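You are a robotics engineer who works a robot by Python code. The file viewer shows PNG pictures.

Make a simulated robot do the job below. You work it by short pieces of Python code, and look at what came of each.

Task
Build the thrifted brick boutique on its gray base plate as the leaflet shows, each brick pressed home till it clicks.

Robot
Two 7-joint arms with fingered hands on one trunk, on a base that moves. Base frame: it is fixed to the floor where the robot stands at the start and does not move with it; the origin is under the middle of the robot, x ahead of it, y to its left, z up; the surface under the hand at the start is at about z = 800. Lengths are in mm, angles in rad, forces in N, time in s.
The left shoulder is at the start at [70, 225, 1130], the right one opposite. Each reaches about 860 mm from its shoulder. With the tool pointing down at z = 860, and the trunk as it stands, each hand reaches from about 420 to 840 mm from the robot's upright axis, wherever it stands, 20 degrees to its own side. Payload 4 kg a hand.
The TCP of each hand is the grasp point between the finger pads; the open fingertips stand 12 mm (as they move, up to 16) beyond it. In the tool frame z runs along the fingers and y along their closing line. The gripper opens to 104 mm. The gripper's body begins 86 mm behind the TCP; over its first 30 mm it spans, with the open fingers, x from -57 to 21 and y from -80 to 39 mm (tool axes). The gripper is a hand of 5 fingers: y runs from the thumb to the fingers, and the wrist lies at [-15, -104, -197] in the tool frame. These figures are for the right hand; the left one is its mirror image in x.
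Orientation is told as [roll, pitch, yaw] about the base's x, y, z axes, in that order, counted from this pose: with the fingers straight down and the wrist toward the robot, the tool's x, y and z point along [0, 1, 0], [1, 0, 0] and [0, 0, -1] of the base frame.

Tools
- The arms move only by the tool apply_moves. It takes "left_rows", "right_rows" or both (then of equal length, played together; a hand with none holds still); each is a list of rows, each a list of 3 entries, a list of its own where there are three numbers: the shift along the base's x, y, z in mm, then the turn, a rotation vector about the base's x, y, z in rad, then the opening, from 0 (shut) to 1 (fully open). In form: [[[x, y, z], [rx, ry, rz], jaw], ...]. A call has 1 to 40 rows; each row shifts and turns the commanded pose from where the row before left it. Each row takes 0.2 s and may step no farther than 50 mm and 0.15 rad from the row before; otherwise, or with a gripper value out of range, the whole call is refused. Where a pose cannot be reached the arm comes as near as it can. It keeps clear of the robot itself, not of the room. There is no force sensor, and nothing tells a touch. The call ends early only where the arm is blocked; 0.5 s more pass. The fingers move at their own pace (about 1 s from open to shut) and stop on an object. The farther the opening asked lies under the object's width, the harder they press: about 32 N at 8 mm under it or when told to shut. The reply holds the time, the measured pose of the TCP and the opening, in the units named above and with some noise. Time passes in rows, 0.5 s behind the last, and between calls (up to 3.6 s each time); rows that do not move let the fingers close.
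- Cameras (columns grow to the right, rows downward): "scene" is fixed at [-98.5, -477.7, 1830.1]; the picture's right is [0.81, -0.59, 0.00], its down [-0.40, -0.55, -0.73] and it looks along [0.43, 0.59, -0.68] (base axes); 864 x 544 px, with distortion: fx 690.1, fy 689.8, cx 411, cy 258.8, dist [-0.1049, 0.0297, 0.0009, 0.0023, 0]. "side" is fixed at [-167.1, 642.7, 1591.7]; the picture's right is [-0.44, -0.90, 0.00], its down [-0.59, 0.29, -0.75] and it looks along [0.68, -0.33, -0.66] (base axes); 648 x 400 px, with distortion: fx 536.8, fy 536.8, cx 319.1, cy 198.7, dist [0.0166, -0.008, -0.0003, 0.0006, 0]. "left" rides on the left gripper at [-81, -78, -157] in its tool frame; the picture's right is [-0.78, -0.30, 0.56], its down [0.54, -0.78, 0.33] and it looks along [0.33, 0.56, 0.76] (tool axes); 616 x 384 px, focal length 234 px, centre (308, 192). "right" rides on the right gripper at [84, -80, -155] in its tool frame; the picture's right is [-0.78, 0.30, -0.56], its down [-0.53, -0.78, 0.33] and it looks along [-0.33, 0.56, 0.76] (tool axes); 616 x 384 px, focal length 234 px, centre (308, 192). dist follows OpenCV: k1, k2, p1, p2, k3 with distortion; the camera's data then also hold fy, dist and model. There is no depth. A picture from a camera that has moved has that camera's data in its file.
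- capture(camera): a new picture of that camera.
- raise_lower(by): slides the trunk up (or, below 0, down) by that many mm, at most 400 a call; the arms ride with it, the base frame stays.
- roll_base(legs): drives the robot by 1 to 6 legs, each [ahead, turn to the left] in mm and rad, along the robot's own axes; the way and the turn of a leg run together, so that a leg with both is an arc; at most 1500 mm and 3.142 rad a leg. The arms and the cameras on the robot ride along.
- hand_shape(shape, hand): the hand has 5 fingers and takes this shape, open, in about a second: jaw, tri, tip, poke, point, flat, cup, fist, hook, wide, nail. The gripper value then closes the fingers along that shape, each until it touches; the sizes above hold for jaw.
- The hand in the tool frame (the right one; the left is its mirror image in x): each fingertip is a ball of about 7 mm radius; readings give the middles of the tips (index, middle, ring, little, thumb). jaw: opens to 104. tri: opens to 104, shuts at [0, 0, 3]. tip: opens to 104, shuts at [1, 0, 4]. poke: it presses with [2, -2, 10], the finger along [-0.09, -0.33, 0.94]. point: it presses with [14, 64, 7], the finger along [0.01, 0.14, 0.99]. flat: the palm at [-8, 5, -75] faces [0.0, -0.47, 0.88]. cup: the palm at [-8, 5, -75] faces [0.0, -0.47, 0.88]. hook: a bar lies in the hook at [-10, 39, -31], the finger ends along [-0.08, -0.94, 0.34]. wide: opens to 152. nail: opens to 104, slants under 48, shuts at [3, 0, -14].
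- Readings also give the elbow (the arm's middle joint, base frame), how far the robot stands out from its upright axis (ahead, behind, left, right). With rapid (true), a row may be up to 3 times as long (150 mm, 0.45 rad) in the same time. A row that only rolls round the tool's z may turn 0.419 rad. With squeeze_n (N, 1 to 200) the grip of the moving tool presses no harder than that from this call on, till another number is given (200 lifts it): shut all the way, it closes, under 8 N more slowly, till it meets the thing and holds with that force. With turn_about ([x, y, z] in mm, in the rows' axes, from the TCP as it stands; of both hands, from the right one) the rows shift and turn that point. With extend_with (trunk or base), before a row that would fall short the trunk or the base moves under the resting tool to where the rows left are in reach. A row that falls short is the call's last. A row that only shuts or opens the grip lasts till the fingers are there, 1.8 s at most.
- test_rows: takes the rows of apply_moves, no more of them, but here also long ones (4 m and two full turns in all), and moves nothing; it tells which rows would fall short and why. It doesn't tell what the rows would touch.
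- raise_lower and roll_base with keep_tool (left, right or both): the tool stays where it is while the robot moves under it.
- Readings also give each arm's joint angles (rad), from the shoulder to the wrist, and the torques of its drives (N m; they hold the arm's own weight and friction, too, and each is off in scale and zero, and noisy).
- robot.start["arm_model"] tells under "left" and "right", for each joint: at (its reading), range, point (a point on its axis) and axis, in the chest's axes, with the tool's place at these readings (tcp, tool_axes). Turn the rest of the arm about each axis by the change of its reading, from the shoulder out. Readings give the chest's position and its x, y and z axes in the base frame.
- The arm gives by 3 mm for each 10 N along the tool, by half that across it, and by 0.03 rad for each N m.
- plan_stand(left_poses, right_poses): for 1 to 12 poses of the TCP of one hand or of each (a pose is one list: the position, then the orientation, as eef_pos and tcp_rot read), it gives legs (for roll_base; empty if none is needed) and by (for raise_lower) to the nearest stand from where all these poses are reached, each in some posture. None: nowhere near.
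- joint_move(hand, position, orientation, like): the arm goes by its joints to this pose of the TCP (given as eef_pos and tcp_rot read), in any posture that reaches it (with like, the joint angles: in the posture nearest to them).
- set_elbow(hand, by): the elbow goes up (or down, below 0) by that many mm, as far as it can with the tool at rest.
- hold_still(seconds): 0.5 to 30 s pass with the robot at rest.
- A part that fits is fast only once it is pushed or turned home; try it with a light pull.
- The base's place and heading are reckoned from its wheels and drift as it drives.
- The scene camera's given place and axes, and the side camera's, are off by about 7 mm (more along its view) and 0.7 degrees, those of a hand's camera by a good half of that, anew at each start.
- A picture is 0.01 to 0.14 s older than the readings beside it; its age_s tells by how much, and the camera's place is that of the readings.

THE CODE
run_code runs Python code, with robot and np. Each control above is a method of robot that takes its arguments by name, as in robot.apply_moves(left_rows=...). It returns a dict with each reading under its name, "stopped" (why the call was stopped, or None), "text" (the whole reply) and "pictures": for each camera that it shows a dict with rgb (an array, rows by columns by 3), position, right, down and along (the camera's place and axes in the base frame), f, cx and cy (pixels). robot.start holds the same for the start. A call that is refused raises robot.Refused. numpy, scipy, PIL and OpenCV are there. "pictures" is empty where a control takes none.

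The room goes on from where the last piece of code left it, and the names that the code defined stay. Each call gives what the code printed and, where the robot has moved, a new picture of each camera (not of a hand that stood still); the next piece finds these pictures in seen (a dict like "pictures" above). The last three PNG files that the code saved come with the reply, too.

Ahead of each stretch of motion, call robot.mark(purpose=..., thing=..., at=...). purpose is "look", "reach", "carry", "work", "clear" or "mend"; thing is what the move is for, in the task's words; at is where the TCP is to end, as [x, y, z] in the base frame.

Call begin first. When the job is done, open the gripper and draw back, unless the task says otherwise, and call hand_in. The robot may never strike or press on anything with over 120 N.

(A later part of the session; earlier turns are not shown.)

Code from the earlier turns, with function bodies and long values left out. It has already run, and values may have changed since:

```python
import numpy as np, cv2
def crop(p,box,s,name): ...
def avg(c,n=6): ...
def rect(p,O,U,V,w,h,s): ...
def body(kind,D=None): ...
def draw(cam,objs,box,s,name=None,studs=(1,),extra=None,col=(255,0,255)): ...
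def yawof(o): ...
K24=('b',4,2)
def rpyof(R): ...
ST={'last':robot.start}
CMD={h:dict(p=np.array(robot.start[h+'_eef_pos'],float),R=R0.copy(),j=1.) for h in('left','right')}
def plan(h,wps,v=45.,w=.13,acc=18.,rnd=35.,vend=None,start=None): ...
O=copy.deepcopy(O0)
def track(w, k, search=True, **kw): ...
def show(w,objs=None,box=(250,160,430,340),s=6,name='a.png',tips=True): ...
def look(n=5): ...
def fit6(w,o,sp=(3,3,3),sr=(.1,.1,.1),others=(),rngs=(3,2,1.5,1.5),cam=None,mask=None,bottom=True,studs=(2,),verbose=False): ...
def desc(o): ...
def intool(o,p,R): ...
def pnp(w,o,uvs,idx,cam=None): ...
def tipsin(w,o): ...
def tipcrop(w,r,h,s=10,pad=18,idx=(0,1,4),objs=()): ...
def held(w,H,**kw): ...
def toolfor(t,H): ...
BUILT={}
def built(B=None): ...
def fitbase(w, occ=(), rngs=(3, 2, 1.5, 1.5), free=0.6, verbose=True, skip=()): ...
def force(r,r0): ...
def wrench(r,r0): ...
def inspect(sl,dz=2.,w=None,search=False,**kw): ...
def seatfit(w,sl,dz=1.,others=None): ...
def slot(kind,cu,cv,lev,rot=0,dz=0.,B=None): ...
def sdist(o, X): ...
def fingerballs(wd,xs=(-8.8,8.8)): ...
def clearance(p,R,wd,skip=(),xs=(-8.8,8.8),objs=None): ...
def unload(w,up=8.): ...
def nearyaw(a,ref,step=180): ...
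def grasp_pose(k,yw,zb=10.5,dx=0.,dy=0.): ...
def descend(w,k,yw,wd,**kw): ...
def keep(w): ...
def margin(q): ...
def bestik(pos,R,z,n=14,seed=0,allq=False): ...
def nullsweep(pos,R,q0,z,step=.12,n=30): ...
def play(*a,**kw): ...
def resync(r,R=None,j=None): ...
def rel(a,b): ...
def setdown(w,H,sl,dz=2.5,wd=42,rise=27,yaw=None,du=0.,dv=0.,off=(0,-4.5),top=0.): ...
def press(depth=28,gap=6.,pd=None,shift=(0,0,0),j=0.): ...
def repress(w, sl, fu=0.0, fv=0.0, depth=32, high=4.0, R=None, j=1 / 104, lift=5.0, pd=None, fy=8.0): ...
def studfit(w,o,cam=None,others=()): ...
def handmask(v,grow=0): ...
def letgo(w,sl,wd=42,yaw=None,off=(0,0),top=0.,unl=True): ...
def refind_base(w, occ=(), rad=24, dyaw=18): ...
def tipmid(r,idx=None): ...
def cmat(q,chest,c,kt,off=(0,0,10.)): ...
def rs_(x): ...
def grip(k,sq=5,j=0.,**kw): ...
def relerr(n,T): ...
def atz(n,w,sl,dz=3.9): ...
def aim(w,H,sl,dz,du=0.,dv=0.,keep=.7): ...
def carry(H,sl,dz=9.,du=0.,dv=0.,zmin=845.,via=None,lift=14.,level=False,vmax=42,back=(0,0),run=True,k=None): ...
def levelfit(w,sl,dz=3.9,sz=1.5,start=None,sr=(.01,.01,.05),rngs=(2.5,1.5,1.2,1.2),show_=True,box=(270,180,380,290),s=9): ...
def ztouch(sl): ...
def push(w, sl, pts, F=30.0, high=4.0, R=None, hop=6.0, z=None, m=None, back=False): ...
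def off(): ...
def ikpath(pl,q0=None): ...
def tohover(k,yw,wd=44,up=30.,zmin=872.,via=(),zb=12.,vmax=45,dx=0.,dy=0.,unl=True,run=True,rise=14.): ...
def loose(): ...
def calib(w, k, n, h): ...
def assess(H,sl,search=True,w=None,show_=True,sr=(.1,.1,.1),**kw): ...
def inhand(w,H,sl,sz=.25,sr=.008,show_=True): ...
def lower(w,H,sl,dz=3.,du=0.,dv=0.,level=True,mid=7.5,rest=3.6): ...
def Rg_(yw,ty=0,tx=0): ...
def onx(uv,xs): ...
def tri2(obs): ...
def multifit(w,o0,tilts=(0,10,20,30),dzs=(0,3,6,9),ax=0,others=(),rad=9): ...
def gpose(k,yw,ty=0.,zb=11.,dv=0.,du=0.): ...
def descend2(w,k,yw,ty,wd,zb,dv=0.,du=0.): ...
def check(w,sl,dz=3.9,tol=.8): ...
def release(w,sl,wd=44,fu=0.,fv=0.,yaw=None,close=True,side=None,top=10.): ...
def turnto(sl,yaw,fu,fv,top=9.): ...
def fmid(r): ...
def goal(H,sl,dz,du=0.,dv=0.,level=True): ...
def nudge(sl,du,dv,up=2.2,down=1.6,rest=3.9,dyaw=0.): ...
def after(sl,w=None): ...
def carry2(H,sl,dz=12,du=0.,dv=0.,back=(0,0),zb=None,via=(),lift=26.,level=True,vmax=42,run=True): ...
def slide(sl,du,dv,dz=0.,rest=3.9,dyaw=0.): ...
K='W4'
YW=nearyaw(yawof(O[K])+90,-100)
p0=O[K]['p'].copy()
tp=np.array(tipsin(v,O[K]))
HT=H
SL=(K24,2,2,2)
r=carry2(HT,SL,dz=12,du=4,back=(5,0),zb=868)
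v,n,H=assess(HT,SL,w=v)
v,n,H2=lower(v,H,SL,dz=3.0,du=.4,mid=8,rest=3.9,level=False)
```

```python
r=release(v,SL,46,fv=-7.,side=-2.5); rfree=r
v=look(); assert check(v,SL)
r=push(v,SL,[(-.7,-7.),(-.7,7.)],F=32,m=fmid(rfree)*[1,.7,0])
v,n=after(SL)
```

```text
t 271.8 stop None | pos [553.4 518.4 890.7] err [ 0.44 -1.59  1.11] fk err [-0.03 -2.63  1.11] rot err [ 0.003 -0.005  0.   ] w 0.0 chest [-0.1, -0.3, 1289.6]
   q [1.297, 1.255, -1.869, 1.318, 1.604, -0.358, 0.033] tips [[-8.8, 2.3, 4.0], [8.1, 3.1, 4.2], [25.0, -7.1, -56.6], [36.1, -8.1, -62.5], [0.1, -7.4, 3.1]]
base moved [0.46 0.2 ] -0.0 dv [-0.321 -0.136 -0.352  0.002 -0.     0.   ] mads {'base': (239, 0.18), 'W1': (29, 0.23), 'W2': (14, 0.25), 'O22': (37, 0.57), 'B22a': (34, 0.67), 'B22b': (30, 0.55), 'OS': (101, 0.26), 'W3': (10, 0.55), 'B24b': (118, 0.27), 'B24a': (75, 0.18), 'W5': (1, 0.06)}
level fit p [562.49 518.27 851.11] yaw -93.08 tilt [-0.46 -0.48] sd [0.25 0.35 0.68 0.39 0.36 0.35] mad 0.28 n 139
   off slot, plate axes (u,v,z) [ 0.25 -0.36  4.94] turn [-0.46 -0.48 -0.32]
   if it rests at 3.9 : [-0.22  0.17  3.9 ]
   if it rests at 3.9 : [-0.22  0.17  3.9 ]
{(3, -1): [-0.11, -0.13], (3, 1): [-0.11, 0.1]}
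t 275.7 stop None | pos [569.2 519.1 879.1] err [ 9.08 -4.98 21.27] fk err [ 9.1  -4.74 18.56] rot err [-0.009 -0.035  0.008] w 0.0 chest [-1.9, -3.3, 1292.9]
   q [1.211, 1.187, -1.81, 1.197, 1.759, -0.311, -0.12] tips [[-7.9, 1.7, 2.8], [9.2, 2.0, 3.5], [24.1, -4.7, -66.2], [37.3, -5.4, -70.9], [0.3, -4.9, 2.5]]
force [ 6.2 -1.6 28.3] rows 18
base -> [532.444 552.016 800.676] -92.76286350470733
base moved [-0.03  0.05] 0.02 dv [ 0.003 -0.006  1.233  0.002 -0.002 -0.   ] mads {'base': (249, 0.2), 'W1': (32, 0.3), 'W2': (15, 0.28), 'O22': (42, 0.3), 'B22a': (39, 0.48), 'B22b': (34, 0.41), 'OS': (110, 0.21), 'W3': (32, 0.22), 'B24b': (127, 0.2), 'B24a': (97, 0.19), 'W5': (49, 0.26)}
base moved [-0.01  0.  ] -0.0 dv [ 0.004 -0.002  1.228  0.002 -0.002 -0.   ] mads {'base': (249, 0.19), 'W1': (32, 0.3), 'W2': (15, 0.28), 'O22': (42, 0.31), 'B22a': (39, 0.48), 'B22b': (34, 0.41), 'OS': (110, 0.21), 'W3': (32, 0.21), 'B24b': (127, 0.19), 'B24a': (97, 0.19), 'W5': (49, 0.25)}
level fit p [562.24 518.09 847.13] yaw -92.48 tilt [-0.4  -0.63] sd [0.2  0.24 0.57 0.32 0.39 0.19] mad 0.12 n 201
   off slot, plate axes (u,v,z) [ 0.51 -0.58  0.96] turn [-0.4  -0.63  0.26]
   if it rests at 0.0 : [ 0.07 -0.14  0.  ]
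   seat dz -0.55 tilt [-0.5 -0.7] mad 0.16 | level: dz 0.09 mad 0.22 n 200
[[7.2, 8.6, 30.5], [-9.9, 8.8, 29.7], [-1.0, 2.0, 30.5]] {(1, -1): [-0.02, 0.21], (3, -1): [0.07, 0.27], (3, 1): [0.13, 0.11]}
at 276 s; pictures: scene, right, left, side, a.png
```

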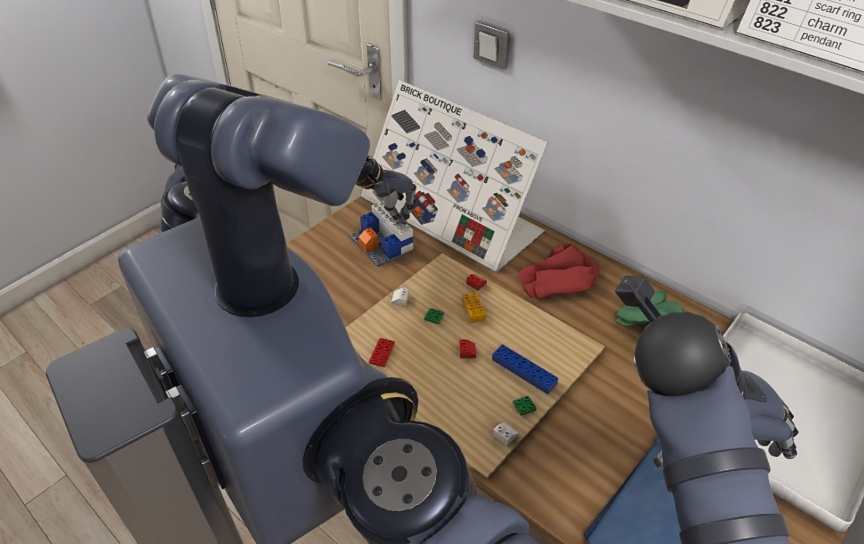

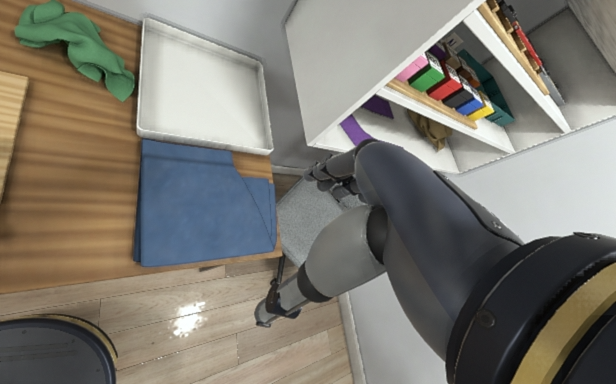

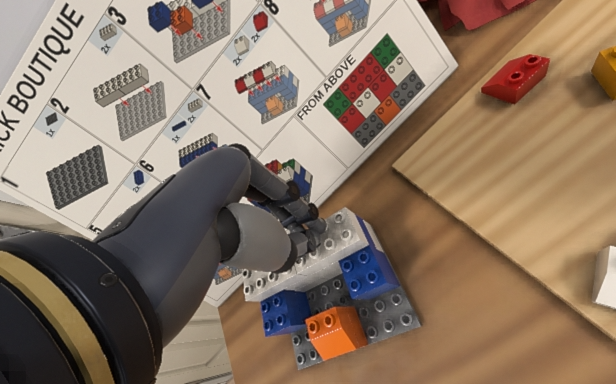

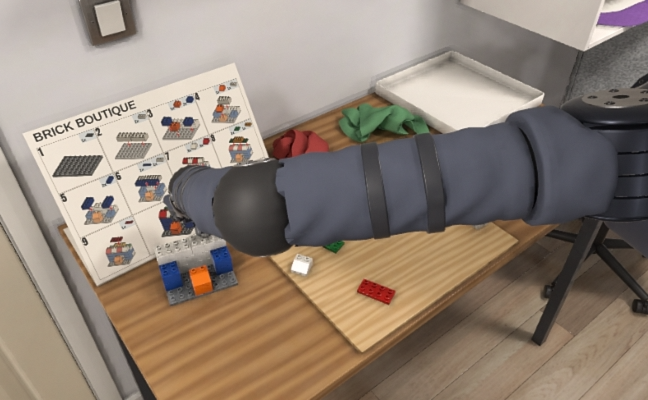

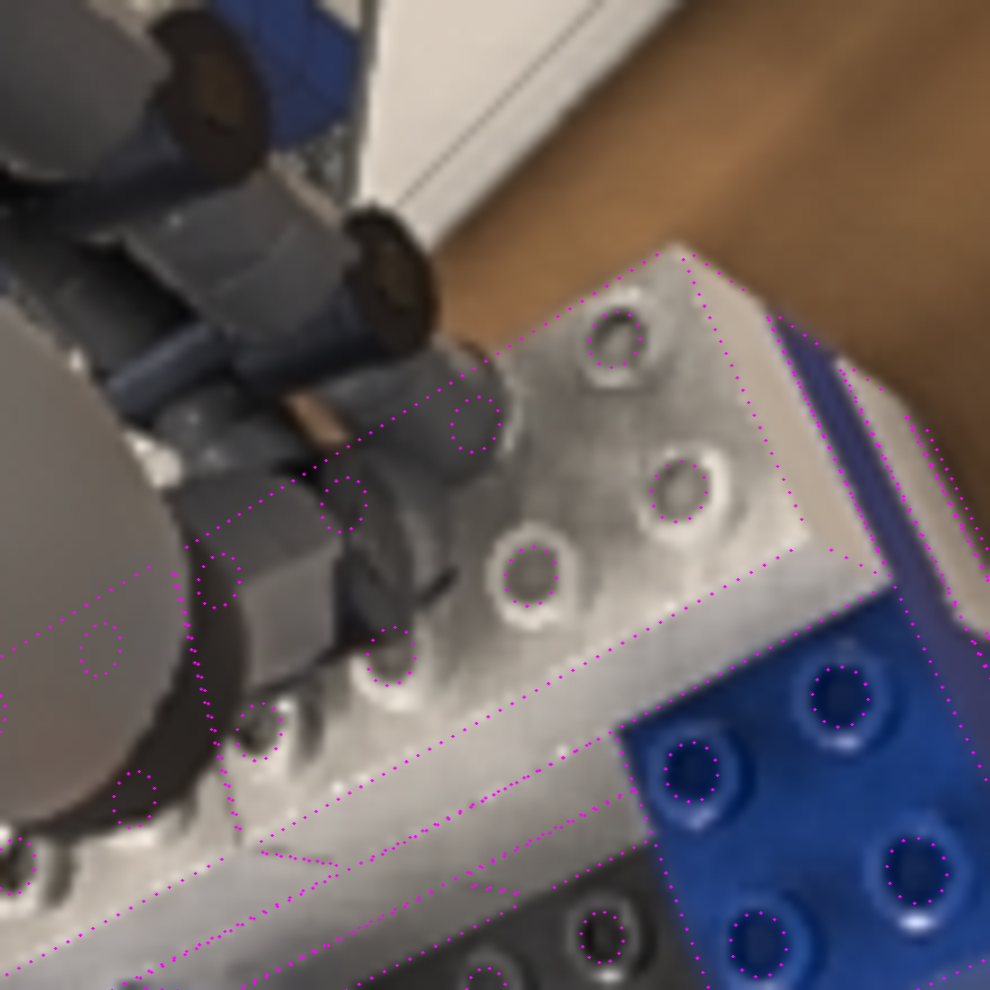

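```python
BUILT[K]=SL; O[K]['on']='plate'
print(BUILT)
import inspect, types
names=[n for n,x in globals().items() if isinstance(x,types.FunctionType)]
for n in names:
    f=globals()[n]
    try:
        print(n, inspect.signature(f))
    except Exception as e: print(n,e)
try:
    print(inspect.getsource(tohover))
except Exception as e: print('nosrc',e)
print({k:(x) for k,x in O.items()})
print(ST.keys(), CMD)
```

```text
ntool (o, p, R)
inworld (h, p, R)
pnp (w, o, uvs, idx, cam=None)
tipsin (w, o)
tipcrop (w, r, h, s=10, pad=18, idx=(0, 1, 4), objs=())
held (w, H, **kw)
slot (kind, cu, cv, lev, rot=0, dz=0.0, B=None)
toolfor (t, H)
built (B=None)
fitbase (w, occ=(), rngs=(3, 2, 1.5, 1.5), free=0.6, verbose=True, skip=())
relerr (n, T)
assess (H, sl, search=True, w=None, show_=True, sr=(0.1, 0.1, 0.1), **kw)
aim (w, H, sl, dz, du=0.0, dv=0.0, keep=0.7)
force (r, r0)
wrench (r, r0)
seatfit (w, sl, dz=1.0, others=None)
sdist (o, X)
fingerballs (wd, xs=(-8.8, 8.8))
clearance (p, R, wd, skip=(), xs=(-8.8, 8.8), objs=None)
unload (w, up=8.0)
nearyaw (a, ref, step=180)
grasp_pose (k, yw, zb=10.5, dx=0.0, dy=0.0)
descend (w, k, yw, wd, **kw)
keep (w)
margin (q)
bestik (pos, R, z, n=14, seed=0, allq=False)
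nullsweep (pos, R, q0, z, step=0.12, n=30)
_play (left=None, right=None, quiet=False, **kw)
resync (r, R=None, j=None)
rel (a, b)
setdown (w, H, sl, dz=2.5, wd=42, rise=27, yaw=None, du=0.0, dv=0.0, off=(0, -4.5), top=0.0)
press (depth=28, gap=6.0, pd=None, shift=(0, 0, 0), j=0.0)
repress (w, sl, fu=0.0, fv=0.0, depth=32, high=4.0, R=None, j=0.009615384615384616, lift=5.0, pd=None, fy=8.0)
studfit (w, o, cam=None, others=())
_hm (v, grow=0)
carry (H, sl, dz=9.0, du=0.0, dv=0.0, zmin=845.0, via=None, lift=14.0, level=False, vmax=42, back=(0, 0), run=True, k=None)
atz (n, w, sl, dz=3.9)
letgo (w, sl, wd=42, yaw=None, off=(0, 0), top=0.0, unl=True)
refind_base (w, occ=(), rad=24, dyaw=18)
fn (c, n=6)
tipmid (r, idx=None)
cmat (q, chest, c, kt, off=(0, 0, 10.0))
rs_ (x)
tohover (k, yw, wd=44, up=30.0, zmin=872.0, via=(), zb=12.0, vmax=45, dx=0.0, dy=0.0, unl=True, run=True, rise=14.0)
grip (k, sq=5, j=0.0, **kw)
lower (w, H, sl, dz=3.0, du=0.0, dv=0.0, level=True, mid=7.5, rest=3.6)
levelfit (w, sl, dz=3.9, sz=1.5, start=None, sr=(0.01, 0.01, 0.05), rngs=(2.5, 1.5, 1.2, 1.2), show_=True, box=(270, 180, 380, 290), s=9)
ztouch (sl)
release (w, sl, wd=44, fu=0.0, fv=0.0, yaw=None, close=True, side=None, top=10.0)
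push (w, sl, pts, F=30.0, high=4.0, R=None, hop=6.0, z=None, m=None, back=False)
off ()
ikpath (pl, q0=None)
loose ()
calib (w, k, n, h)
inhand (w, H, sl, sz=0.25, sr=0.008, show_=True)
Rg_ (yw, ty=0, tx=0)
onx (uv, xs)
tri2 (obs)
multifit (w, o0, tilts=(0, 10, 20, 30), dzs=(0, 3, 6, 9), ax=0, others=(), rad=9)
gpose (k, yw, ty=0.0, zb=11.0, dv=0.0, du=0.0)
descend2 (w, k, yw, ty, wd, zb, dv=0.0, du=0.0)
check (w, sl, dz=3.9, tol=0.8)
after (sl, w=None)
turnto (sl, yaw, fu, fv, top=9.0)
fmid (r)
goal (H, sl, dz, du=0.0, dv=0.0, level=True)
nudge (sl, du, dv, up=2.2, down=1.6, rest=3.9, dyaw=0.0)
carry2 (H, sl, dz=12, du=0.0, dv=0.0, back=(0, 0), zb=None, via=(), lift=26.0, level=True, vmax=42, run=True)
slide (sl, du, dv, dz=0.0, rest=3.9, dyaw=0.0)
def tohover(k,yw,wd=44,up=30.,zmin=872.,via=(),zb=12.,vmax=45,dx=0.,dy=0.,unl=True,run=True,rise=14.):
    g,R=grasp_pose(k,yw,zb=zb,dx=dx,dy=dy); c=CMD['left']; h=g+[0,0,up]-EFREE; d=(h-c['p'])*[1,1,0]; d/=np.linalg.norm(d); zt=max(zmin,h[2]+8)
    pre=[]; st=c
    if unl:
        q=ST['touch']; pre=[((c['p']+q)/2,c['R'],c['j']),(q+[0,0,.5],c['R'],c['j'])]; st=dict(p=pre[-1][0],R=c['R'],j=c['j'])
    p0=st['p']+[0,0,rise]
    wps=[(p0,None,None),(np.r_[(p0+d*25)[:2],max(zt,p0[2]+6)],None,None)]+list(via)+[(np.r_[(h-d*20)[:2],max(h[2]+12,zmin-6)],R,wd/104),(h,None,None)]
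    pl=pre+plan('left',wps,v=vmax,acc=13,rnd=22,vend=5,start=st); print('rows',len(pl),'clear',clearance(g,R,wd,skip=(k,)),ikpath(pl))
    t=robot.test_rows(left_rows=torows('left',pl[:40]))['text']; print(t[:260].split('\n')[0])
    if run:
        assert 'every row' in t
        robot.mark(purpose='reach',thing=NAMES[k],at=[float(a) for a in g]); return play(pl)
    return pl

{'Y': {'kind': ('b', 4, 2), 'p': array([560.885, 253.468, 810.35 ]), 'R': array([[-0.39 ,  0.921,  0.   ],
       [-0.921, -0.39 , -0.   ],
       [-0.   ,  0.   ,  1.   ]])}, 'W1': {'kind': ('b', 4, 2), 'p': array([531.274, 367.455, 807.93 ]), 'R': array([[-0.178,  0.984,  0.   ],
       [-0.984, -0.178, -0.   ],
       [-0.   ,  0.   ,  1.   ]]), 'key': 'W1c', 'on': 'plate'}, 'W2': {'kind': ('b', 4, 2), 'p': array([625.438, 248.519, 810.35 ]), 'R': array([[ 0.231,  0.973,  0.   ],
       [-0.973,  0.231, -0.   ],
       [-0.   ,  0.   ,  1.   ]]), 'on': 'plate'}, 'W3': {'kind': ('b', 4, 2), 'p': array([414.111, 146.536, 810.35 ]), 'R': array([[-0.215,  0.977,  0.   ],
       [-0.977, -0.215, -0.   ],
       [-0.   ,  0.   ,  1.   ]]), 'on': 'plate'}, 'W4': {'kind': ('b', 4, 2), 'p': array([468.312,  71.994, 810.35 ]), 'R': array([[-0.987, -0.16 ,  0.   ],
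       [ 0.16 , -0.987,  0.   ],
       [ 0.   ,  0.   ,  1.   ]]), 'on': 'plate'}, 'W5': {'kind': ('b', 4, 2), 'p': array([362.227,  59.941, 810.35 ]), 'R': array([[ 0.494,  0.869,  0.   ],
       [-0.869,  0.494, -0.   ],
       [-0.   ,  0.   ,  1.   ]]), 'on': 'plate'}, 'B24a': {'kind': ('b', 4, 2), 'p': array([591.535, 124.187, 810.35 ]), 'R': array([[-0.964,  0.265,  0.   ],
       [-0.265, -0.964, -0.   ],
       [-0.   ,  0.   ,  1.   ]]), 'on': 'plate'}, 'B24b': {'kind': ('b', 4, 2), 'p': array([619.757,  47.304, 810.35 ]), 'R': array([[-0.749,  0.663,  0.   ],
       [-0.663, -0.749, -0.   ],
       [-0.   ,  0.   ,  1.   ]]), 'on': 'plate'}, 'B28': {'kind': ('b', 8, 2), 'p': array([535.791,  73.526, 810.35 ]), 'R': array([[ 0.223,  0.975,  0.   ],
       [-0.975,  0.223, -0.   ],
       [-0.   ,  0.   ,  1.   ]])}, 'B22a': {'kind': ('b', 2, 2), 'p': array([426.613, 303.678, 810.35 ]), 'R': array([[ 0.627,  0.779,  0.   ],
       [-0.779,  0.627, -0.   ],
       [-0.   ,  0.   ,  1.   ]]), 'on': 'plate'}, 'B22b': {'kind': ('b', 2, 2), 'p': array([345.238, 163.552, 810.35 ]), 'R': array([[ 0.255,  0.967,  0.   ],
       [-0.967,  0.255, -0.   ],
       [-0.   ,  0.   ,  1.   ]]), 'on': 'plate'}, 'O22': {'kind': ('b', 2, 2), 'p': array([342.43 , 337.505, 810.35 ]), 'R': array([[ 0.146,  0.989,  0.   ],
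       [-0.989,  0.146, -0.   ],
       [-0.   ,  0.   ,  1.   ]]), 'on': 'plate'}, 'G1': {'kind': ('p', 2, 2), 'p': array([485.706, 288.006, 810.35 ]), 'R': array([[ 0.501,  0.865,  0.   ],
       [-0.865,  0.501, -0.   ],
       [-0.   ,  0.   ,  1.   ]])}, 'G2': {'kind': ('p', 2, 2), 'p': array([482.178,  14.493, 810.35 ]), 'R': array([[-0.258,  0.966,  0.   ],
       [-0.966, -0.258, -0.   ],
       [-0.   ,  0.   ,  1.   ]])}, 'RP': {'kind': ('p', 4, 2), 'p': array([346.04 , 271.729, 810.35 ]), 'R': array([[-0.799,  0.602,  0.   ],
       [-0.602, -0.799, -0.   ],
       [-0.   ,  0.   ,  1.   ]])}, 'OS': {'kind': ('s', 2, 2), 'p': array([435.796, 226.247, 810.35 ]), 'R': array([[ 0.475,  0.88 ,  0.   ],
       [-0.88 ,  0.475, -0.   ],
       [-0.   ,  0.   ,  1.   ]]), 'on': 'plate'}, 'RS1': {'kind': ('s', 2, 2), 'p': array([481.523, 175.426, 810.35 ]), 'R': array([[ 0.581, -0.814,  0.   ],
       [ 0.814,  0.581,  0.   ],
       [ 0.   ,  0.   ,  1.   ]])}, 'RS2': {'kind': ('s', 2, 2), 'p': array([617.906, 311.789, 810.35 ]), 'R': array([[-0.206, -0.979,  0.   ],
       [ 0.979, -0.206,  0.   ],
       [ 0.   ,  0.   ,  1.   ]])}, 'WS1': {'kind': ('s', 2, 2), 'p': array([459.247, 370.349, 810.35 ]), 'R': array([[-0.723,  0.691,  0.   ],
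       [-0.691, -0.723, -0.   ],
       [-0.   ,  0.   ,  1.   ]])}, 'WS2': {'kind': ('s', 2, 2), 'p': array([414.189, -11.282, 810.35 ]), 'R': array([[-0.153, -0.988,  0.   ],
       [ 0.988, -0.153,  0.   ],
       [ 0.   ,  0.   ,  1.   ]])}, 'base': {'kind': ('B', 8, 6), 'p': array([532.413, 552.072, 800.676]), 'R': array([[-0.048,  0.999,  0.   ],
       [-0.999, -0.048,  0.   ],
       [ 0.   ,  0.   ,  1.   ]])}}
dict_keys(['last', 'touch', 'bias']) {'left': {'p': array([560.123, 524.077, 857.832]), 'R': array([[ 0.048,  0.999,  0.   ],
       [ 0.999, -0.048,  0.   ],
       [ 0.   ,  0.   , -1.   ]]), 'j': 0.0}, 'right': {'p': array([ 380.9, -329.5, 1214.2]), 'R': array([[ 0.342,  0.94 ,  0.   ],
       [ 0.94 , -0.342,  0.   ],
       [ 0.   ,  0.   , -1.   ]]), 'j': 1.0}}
at 276 s; pictures: none, as the robot has not moved
```

```python
from PIL import Image
for nm in ['scene','side']:
    c=robot.capture(camera=nm)['pictures'][nm]
    Image.fromarray(c['rgb']).resize((c['rgb'].shape[1]*2,c['rgb'].shape[0]*2),Image.LANCZOS).save(f'{nm}_now.png')
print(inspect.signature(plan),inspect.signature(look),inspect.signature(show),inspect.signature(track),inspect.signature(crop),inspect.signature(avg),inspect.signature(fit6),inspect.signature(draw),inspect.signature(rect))
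print(ST['last'].keys())
print(ST['last']['text'])
```

```text
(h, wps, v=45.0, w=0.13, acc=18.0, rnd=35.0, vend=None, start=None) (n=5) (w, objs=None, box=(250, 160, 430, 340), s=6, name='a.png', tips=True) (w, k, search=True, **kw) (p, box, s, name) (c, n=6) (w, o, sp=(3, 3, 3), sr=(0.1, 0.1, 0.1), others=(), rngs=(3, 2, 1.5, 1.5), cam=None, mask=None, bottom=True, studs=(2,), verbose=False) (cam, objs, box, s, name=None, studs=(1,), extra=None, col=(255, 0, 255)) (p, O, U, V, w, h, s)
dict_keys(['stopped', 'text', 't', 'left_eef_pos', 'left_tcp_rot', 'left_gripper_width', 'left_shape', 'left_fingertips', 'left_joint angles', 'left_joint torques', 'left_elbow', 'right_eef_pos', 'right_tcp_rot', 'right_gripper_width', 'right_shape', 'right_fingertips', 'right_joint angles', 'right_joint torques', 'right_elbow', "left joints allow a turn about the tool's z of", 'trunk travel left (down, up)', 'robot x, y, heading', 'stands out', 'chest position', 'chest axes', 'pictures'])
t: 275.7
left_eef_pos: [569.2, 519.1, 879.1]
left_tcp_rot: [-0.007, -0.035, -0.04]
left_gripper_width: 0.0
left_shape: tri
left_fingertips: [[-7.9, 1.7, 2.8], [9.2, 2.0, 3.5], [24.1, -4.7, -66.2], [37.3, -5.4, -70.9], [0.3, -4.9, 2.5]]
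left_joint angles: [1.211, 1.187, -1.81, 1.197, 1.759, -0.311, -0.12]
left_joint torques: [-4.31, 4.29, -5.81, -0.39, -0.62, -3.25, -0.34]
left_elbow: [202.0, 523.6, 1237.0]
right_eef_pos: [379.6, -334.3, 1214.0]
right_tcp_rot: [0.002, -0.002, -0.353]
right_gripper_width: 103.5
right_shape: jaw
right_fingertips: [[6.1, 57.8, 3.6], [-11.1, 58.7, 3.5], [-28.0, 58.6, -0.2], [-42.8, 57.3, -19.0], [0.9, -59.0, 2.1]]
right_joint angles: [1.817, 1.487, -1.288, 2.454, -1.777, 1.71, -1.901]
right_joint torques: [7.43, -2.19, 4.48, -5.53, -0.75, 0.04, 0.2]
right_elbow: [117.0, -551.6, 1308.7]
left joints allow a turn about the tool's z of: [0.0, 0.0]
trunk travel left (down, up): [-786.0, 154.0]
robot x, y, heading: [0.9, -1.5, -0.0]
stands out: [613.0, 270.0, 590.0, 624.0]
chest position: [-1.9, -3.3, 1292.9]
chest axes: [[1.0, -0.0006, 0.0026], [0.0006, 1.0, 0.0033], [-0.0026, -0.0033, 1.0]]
at 276 s; pictures: scene_now.png, side_now.png
```

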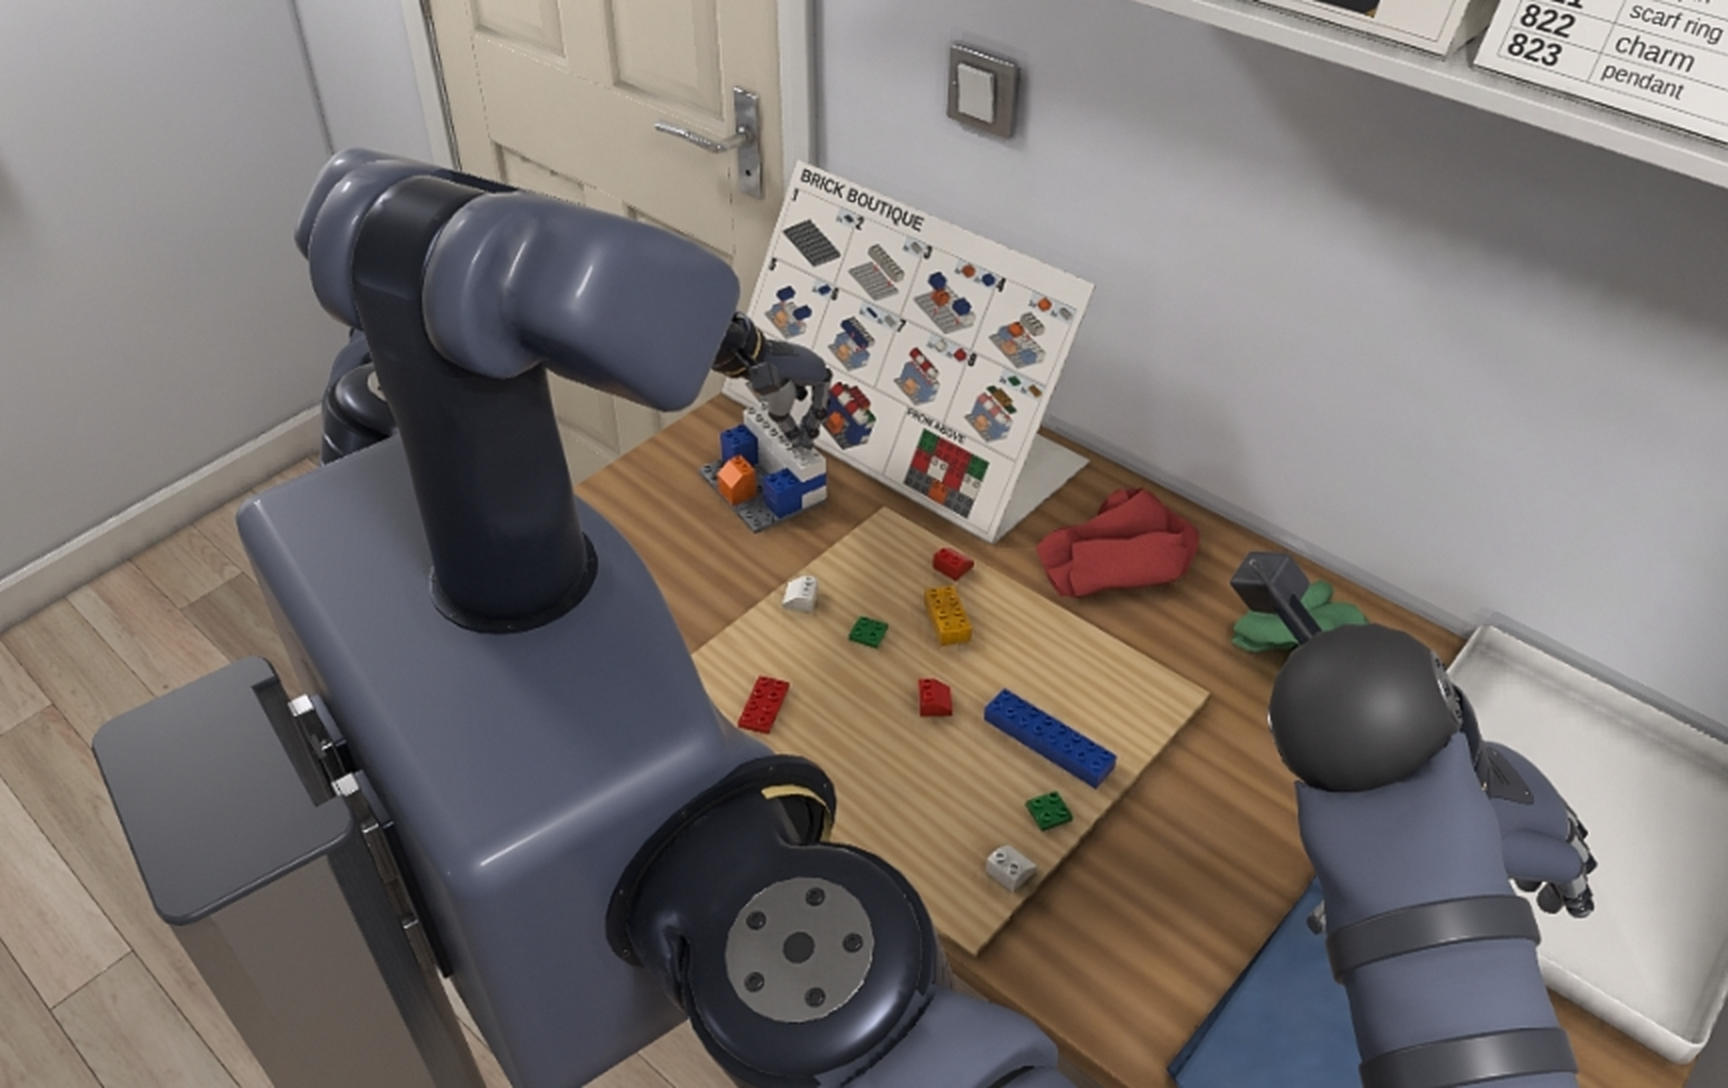

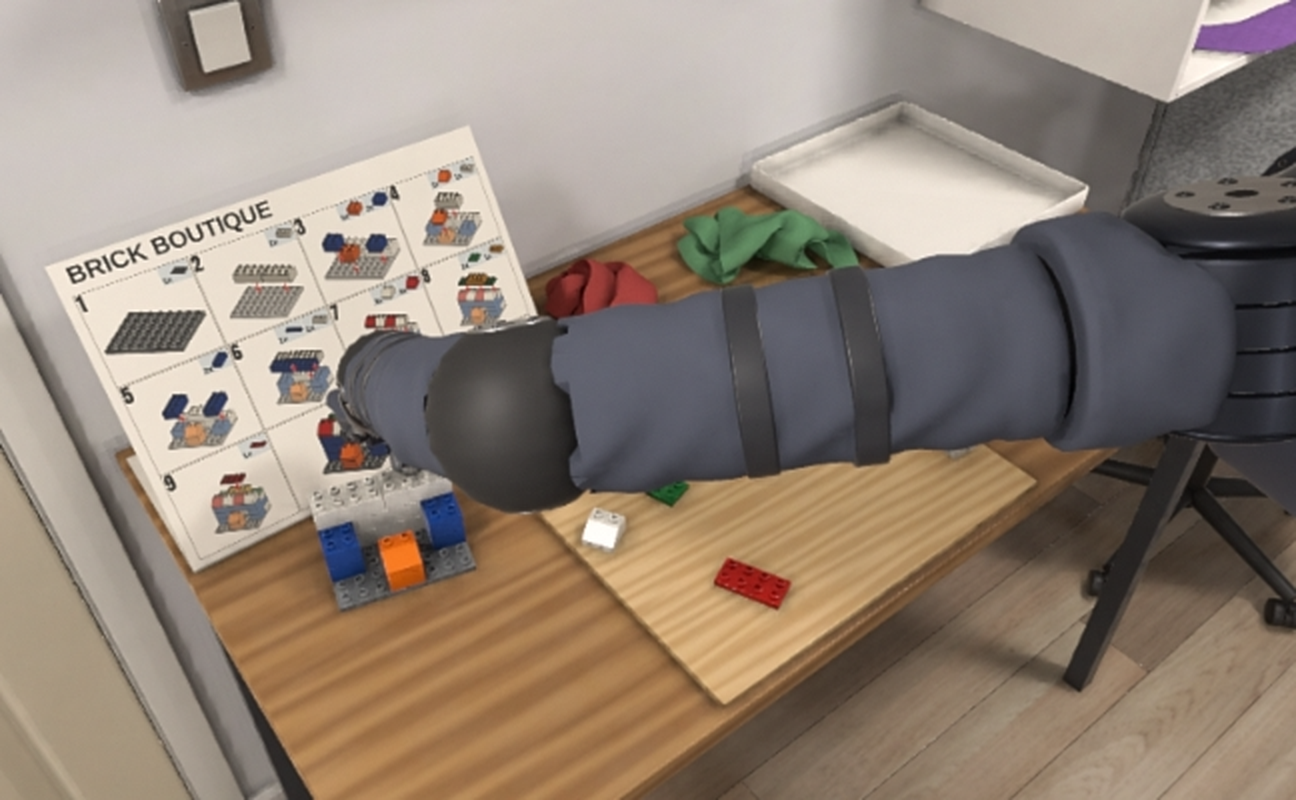

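```python
K='B28'
for yw in (103,-77):
    print(yw); pl=tohover(K,yw,wd=0,up=55,zmin=905,zb=2,run=False)
    q=ikpath(pl)[2]
    g,R=grasp_pose(K,yw,zb=2); print(g, ikpath([(g+[0,0,d],R,0) for d in (40,20,0)],q0=q))
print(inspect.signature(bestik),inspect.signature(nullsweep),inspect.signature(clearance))
print(body(('s',2,2))[0])
```

```text
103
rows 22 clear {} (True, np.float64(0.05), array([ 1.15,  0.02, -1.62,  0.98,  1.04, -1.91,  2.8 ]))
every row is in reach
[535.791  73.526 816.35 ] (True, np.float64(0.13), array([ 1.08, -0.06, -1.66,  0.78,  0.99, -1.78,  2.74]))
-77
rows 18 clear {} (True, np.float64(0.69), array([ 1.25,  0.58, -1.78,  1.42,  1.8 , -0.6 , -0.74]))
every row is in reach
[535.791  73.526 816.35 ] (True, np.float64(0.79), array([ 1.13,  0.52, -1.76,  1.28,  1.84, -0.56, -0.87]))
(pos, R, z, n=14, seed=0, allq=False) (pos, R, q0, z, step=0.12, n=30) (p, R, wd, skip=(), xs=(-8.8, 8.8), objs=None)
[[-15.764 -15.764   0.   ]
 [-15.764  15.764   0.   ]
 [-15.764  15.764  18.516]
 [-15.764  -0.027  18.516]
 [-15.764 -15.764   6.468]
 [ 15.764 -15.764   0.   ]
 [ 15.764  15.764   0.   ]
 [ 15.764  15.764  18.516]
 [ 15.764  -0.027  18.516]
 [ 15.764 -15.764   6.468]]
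at 276 s; pictures: scene, side
```

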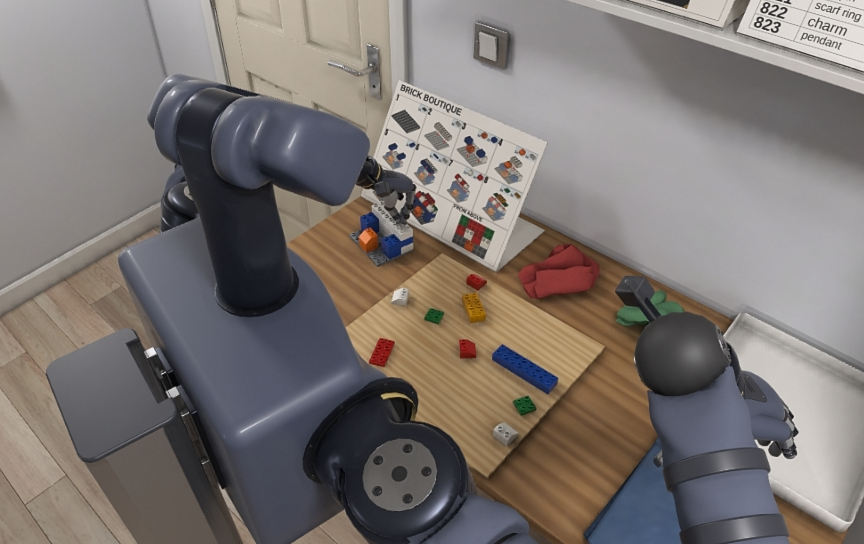

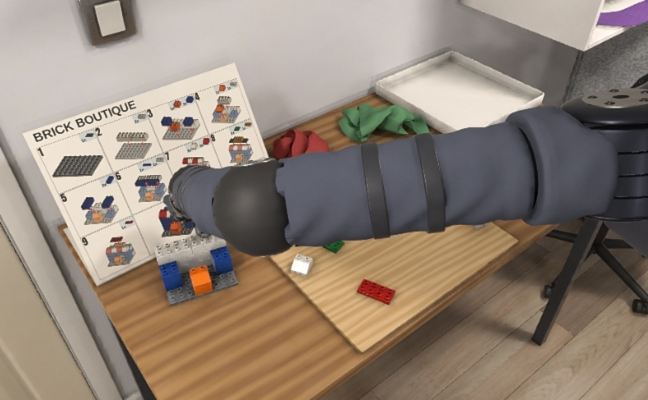

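```python
K='B28'; YW=-77; SL=(('b',8,2),0,0,2,180)
g,R=grasp_pose(K,YW,zb=2,dx=1.5); Hn=intool(O[K],g,R); print(Hn['p'])
gg,Rg=goal(Hn,SL,12); print(gg,np.degrees(rpyof(Rg)))
pl=tohover(K,YW,wd=104,up=38,zmin=905,zb=2,dx=1.5,run=False); q=ikpath(pl)[2]
ps=plan('left',[(g+[0,0,40],R,None),(np.r_[530,420,900],Rg,None),(gg+[0,0,20],None,None),(gg,None,None)],start=dict(p=g,R=R,j=.8)); print(len(ps),ikpath(ps,q0=q))
print([round(float(np.degrees(rpyof(x[1]))[2])) for x in ps])
```

```text
[-1.5 -0.   6. ]
[530.614 552.741 863.876] [ 0.     0.    87.362]
rows 18 clear {} (True, np.float64(0.69), array([ 1.21,  0.57, -1.78,  1.38,  1.82, -0.59, -0.78]))
every row is in reach
29 (True, np.float64(0.34), array([ 0.97,  1.01, -1.38,  1.23,  0.72, -1.35,  1.96]))
[-77, -77, -69, -62, -54, -47, -39, -32, -25, -17, -10, -2, 5, 12, 20, 27, 35, 42, 49, 57, 64, 72, 79, 86, 87, 87, 87, 87, 87]
at 276 s; pictures: scene, side
```

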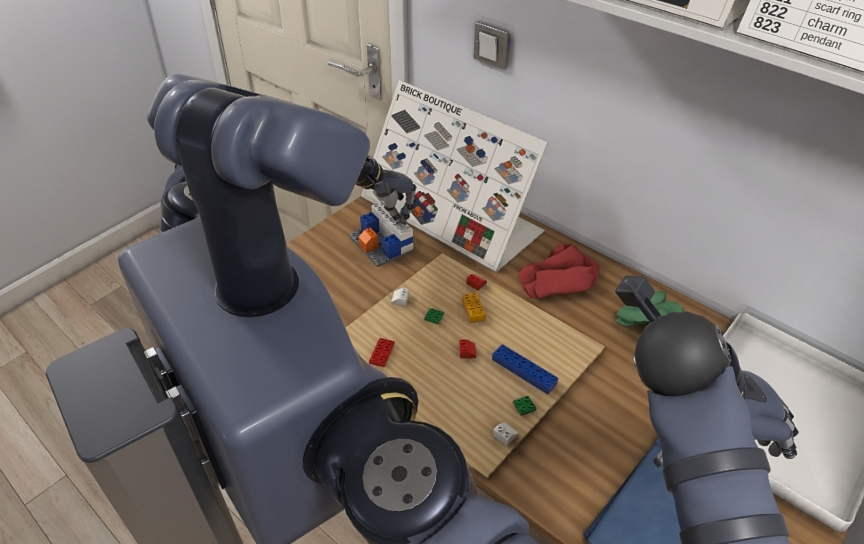

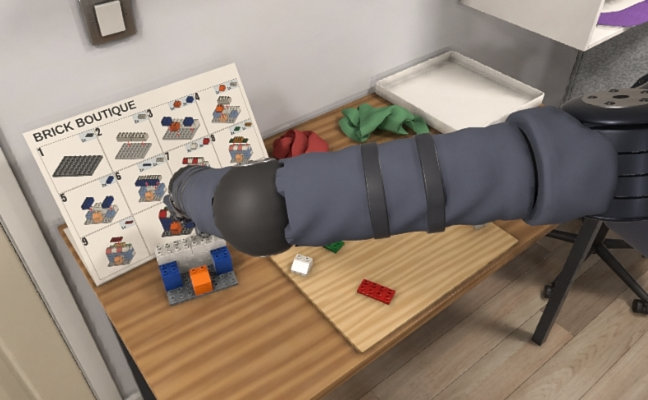

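```python
r=tohover(K,YW,wd=104,up=41,zmin=905,zb=-1.5,dx=-1.5)
r=robot.hand_shape(shape='wide',hand='left'); ST['last']=r; CMD['left']['j']=1.
v=look(); track(v,K); print(desc(O[K])); print(v['read']['left_fingertips'],v['read']['left_gripper_width'],v['read']['left_eef_pos'])
show(v,loose(),box=(150,100,500,384),s=3); print(tipsin(v,O[K]))
```

```text
rows 18 clear {} (True, np.float64(0.69), array([ 1.21,  0.57, -1.78,  1.39,  1.81, -0.58, -0.77]))
every row is in reach
t 279.7 stop None | pos [534.3  72.4 854.1] err [ 0.27 -1.39  0.55] fk err [-0.1  -2.8   1.06] rot err [-0.     0.001  0.004] w 97.3 chest [0.3, -0.8, 1290.0]
   q [1.232, 0.567, -1.801, 1.398, 1.81, -0.576, -0.75] tips [[-9.4, 58.5, 2.7], [8.0, 58.7, 3.6], [24.9, -6.8, -54.5], [36.4, -8.7, -62.4], [0.5, -58.9, 2.0]]
n 788 mad 0.181
B28 moved [ 0.02 -0.18] -0.16 now [535.81  73.34 810.35] -77.27 dv [-0.329 -0.414  0.555  0.001 -0.002 -0.002]
  mads {'G2': 0.18, 'RS1': 0.23, 'WS2': 0.2, 'B28': 0.17}
p [535.81  73.34 810.35] yaw -77.27 tilt [0. 0.]
[[-5.8, 81.7, -14.7], [11.4, 81.5, -12.0], [27.9, 76.1, -12.6], [46.2, 70.7, -29.8], [-0.1, -83.1, -14.1]] 150.3 [534.2, 72.4, 854.3]
[[83.4, -8.2, 59.0], [83.1, 9.0, 56.3], [-81.4, -3.6, 58.8]]
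at 281 s; pictures: scene, right, left, side, a.png
```

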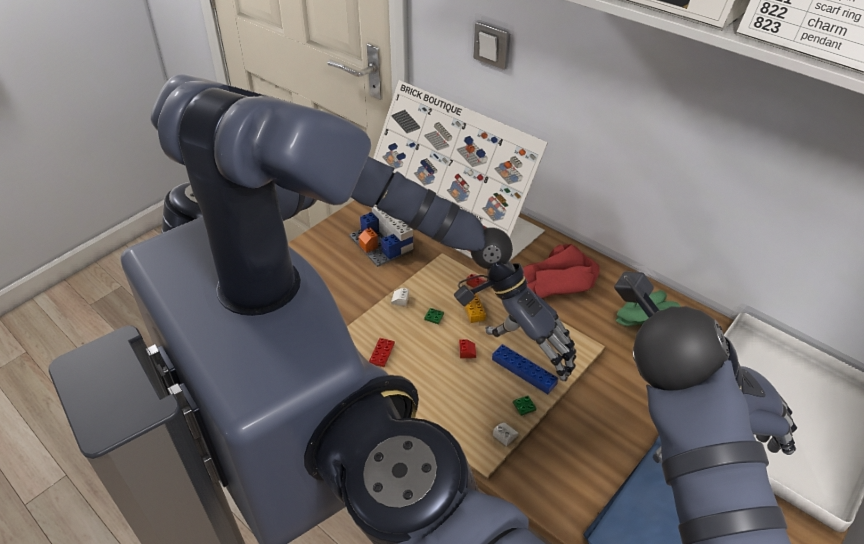

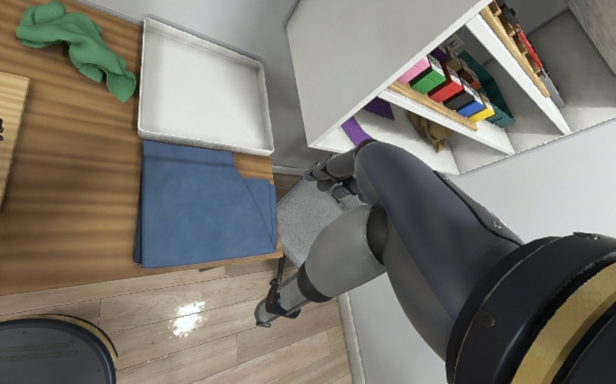

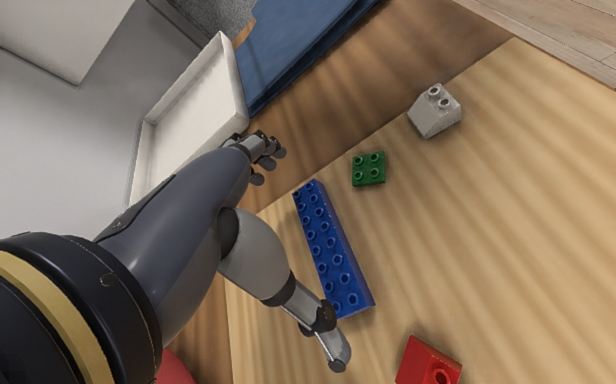

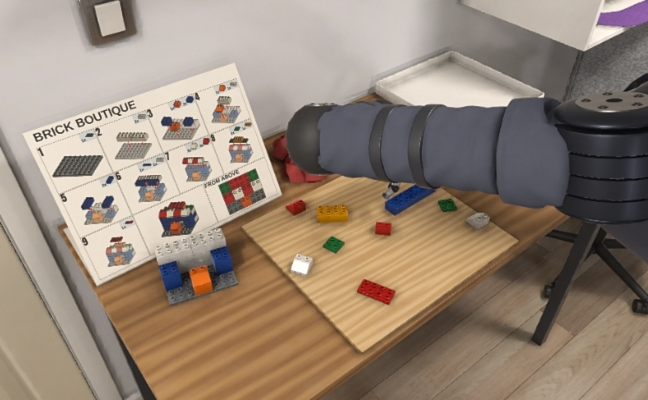

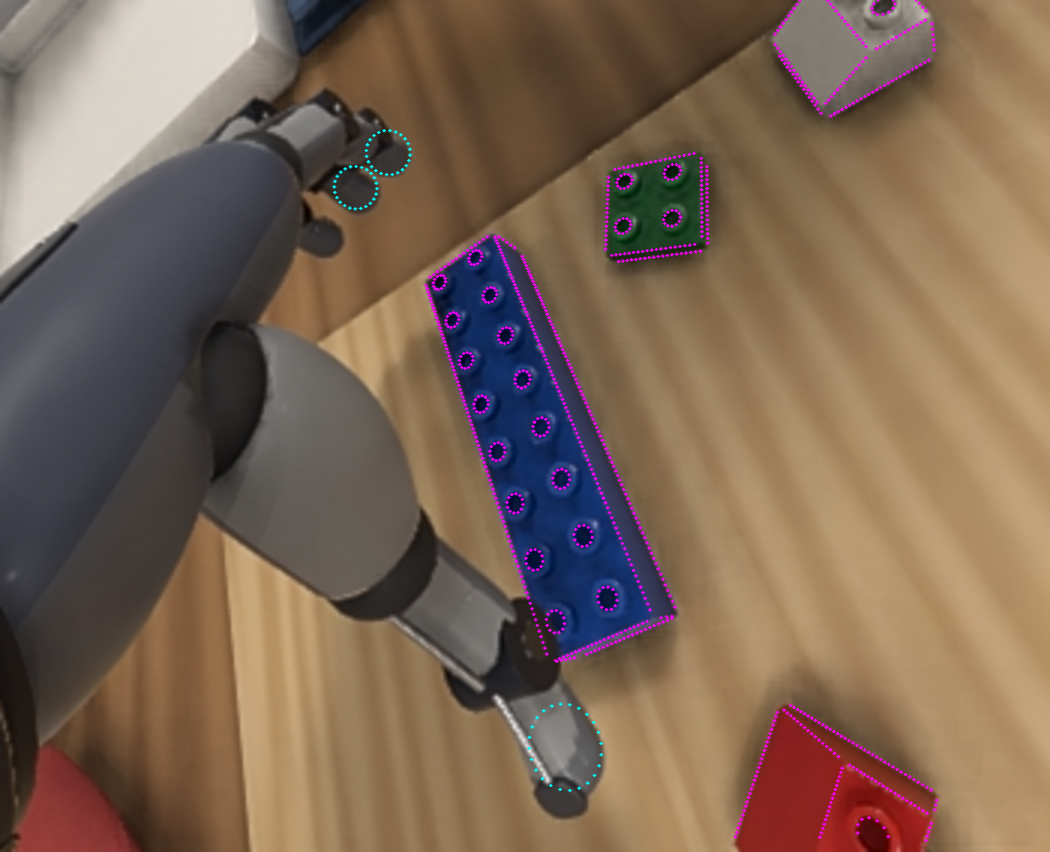

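```python
for nm,uv in dict(cap=(337.3,365.7),tip=(338,349),j1=(326.7,318.3),j1b=(307,328),j2=(278.3,290),j3=(233,228)).items():
    print(nm,onx(uv,[0,3]))
print(v.keys())
crop(v,(200,200,380,384),6,'b.png') if 'rgb' in v else None
sd_=robot.capture(camera='scene')['pictures']['scene']; crop(sd_,(470,280,600,400),8,'c.png')
```

```text
cap [[0.0, 547.7, 1281.3], [3.0, 546.0, 1275.7]]
tip [[0.0, 547.7, 1300.2], [3.0, 546.0, 1294.9]]
j1 [[0.0, 556.0, 1336.6], [3.0, 554.4, 1332.0]]
j1b [[0.0, 568.5, 1335.0], [3.0, 567.2, 1330.4]]
j2 [[0.0, 584.0, 1377.0], [3.0, 582.9, 1373.2]]
j3 [[0.0, 602.5, 1428.9], [3.0, 601.8, 1426.0]]
dict_keys(['position', 'right', 'down', 'along', 'f', 'cx', 'cy', 'age_s', 'rgb', '_f', 'name', 'read', 'cmd', 'mask', 'T0', '_g', 'dv'])
at 281 s; pictures: b.png, c.png
```

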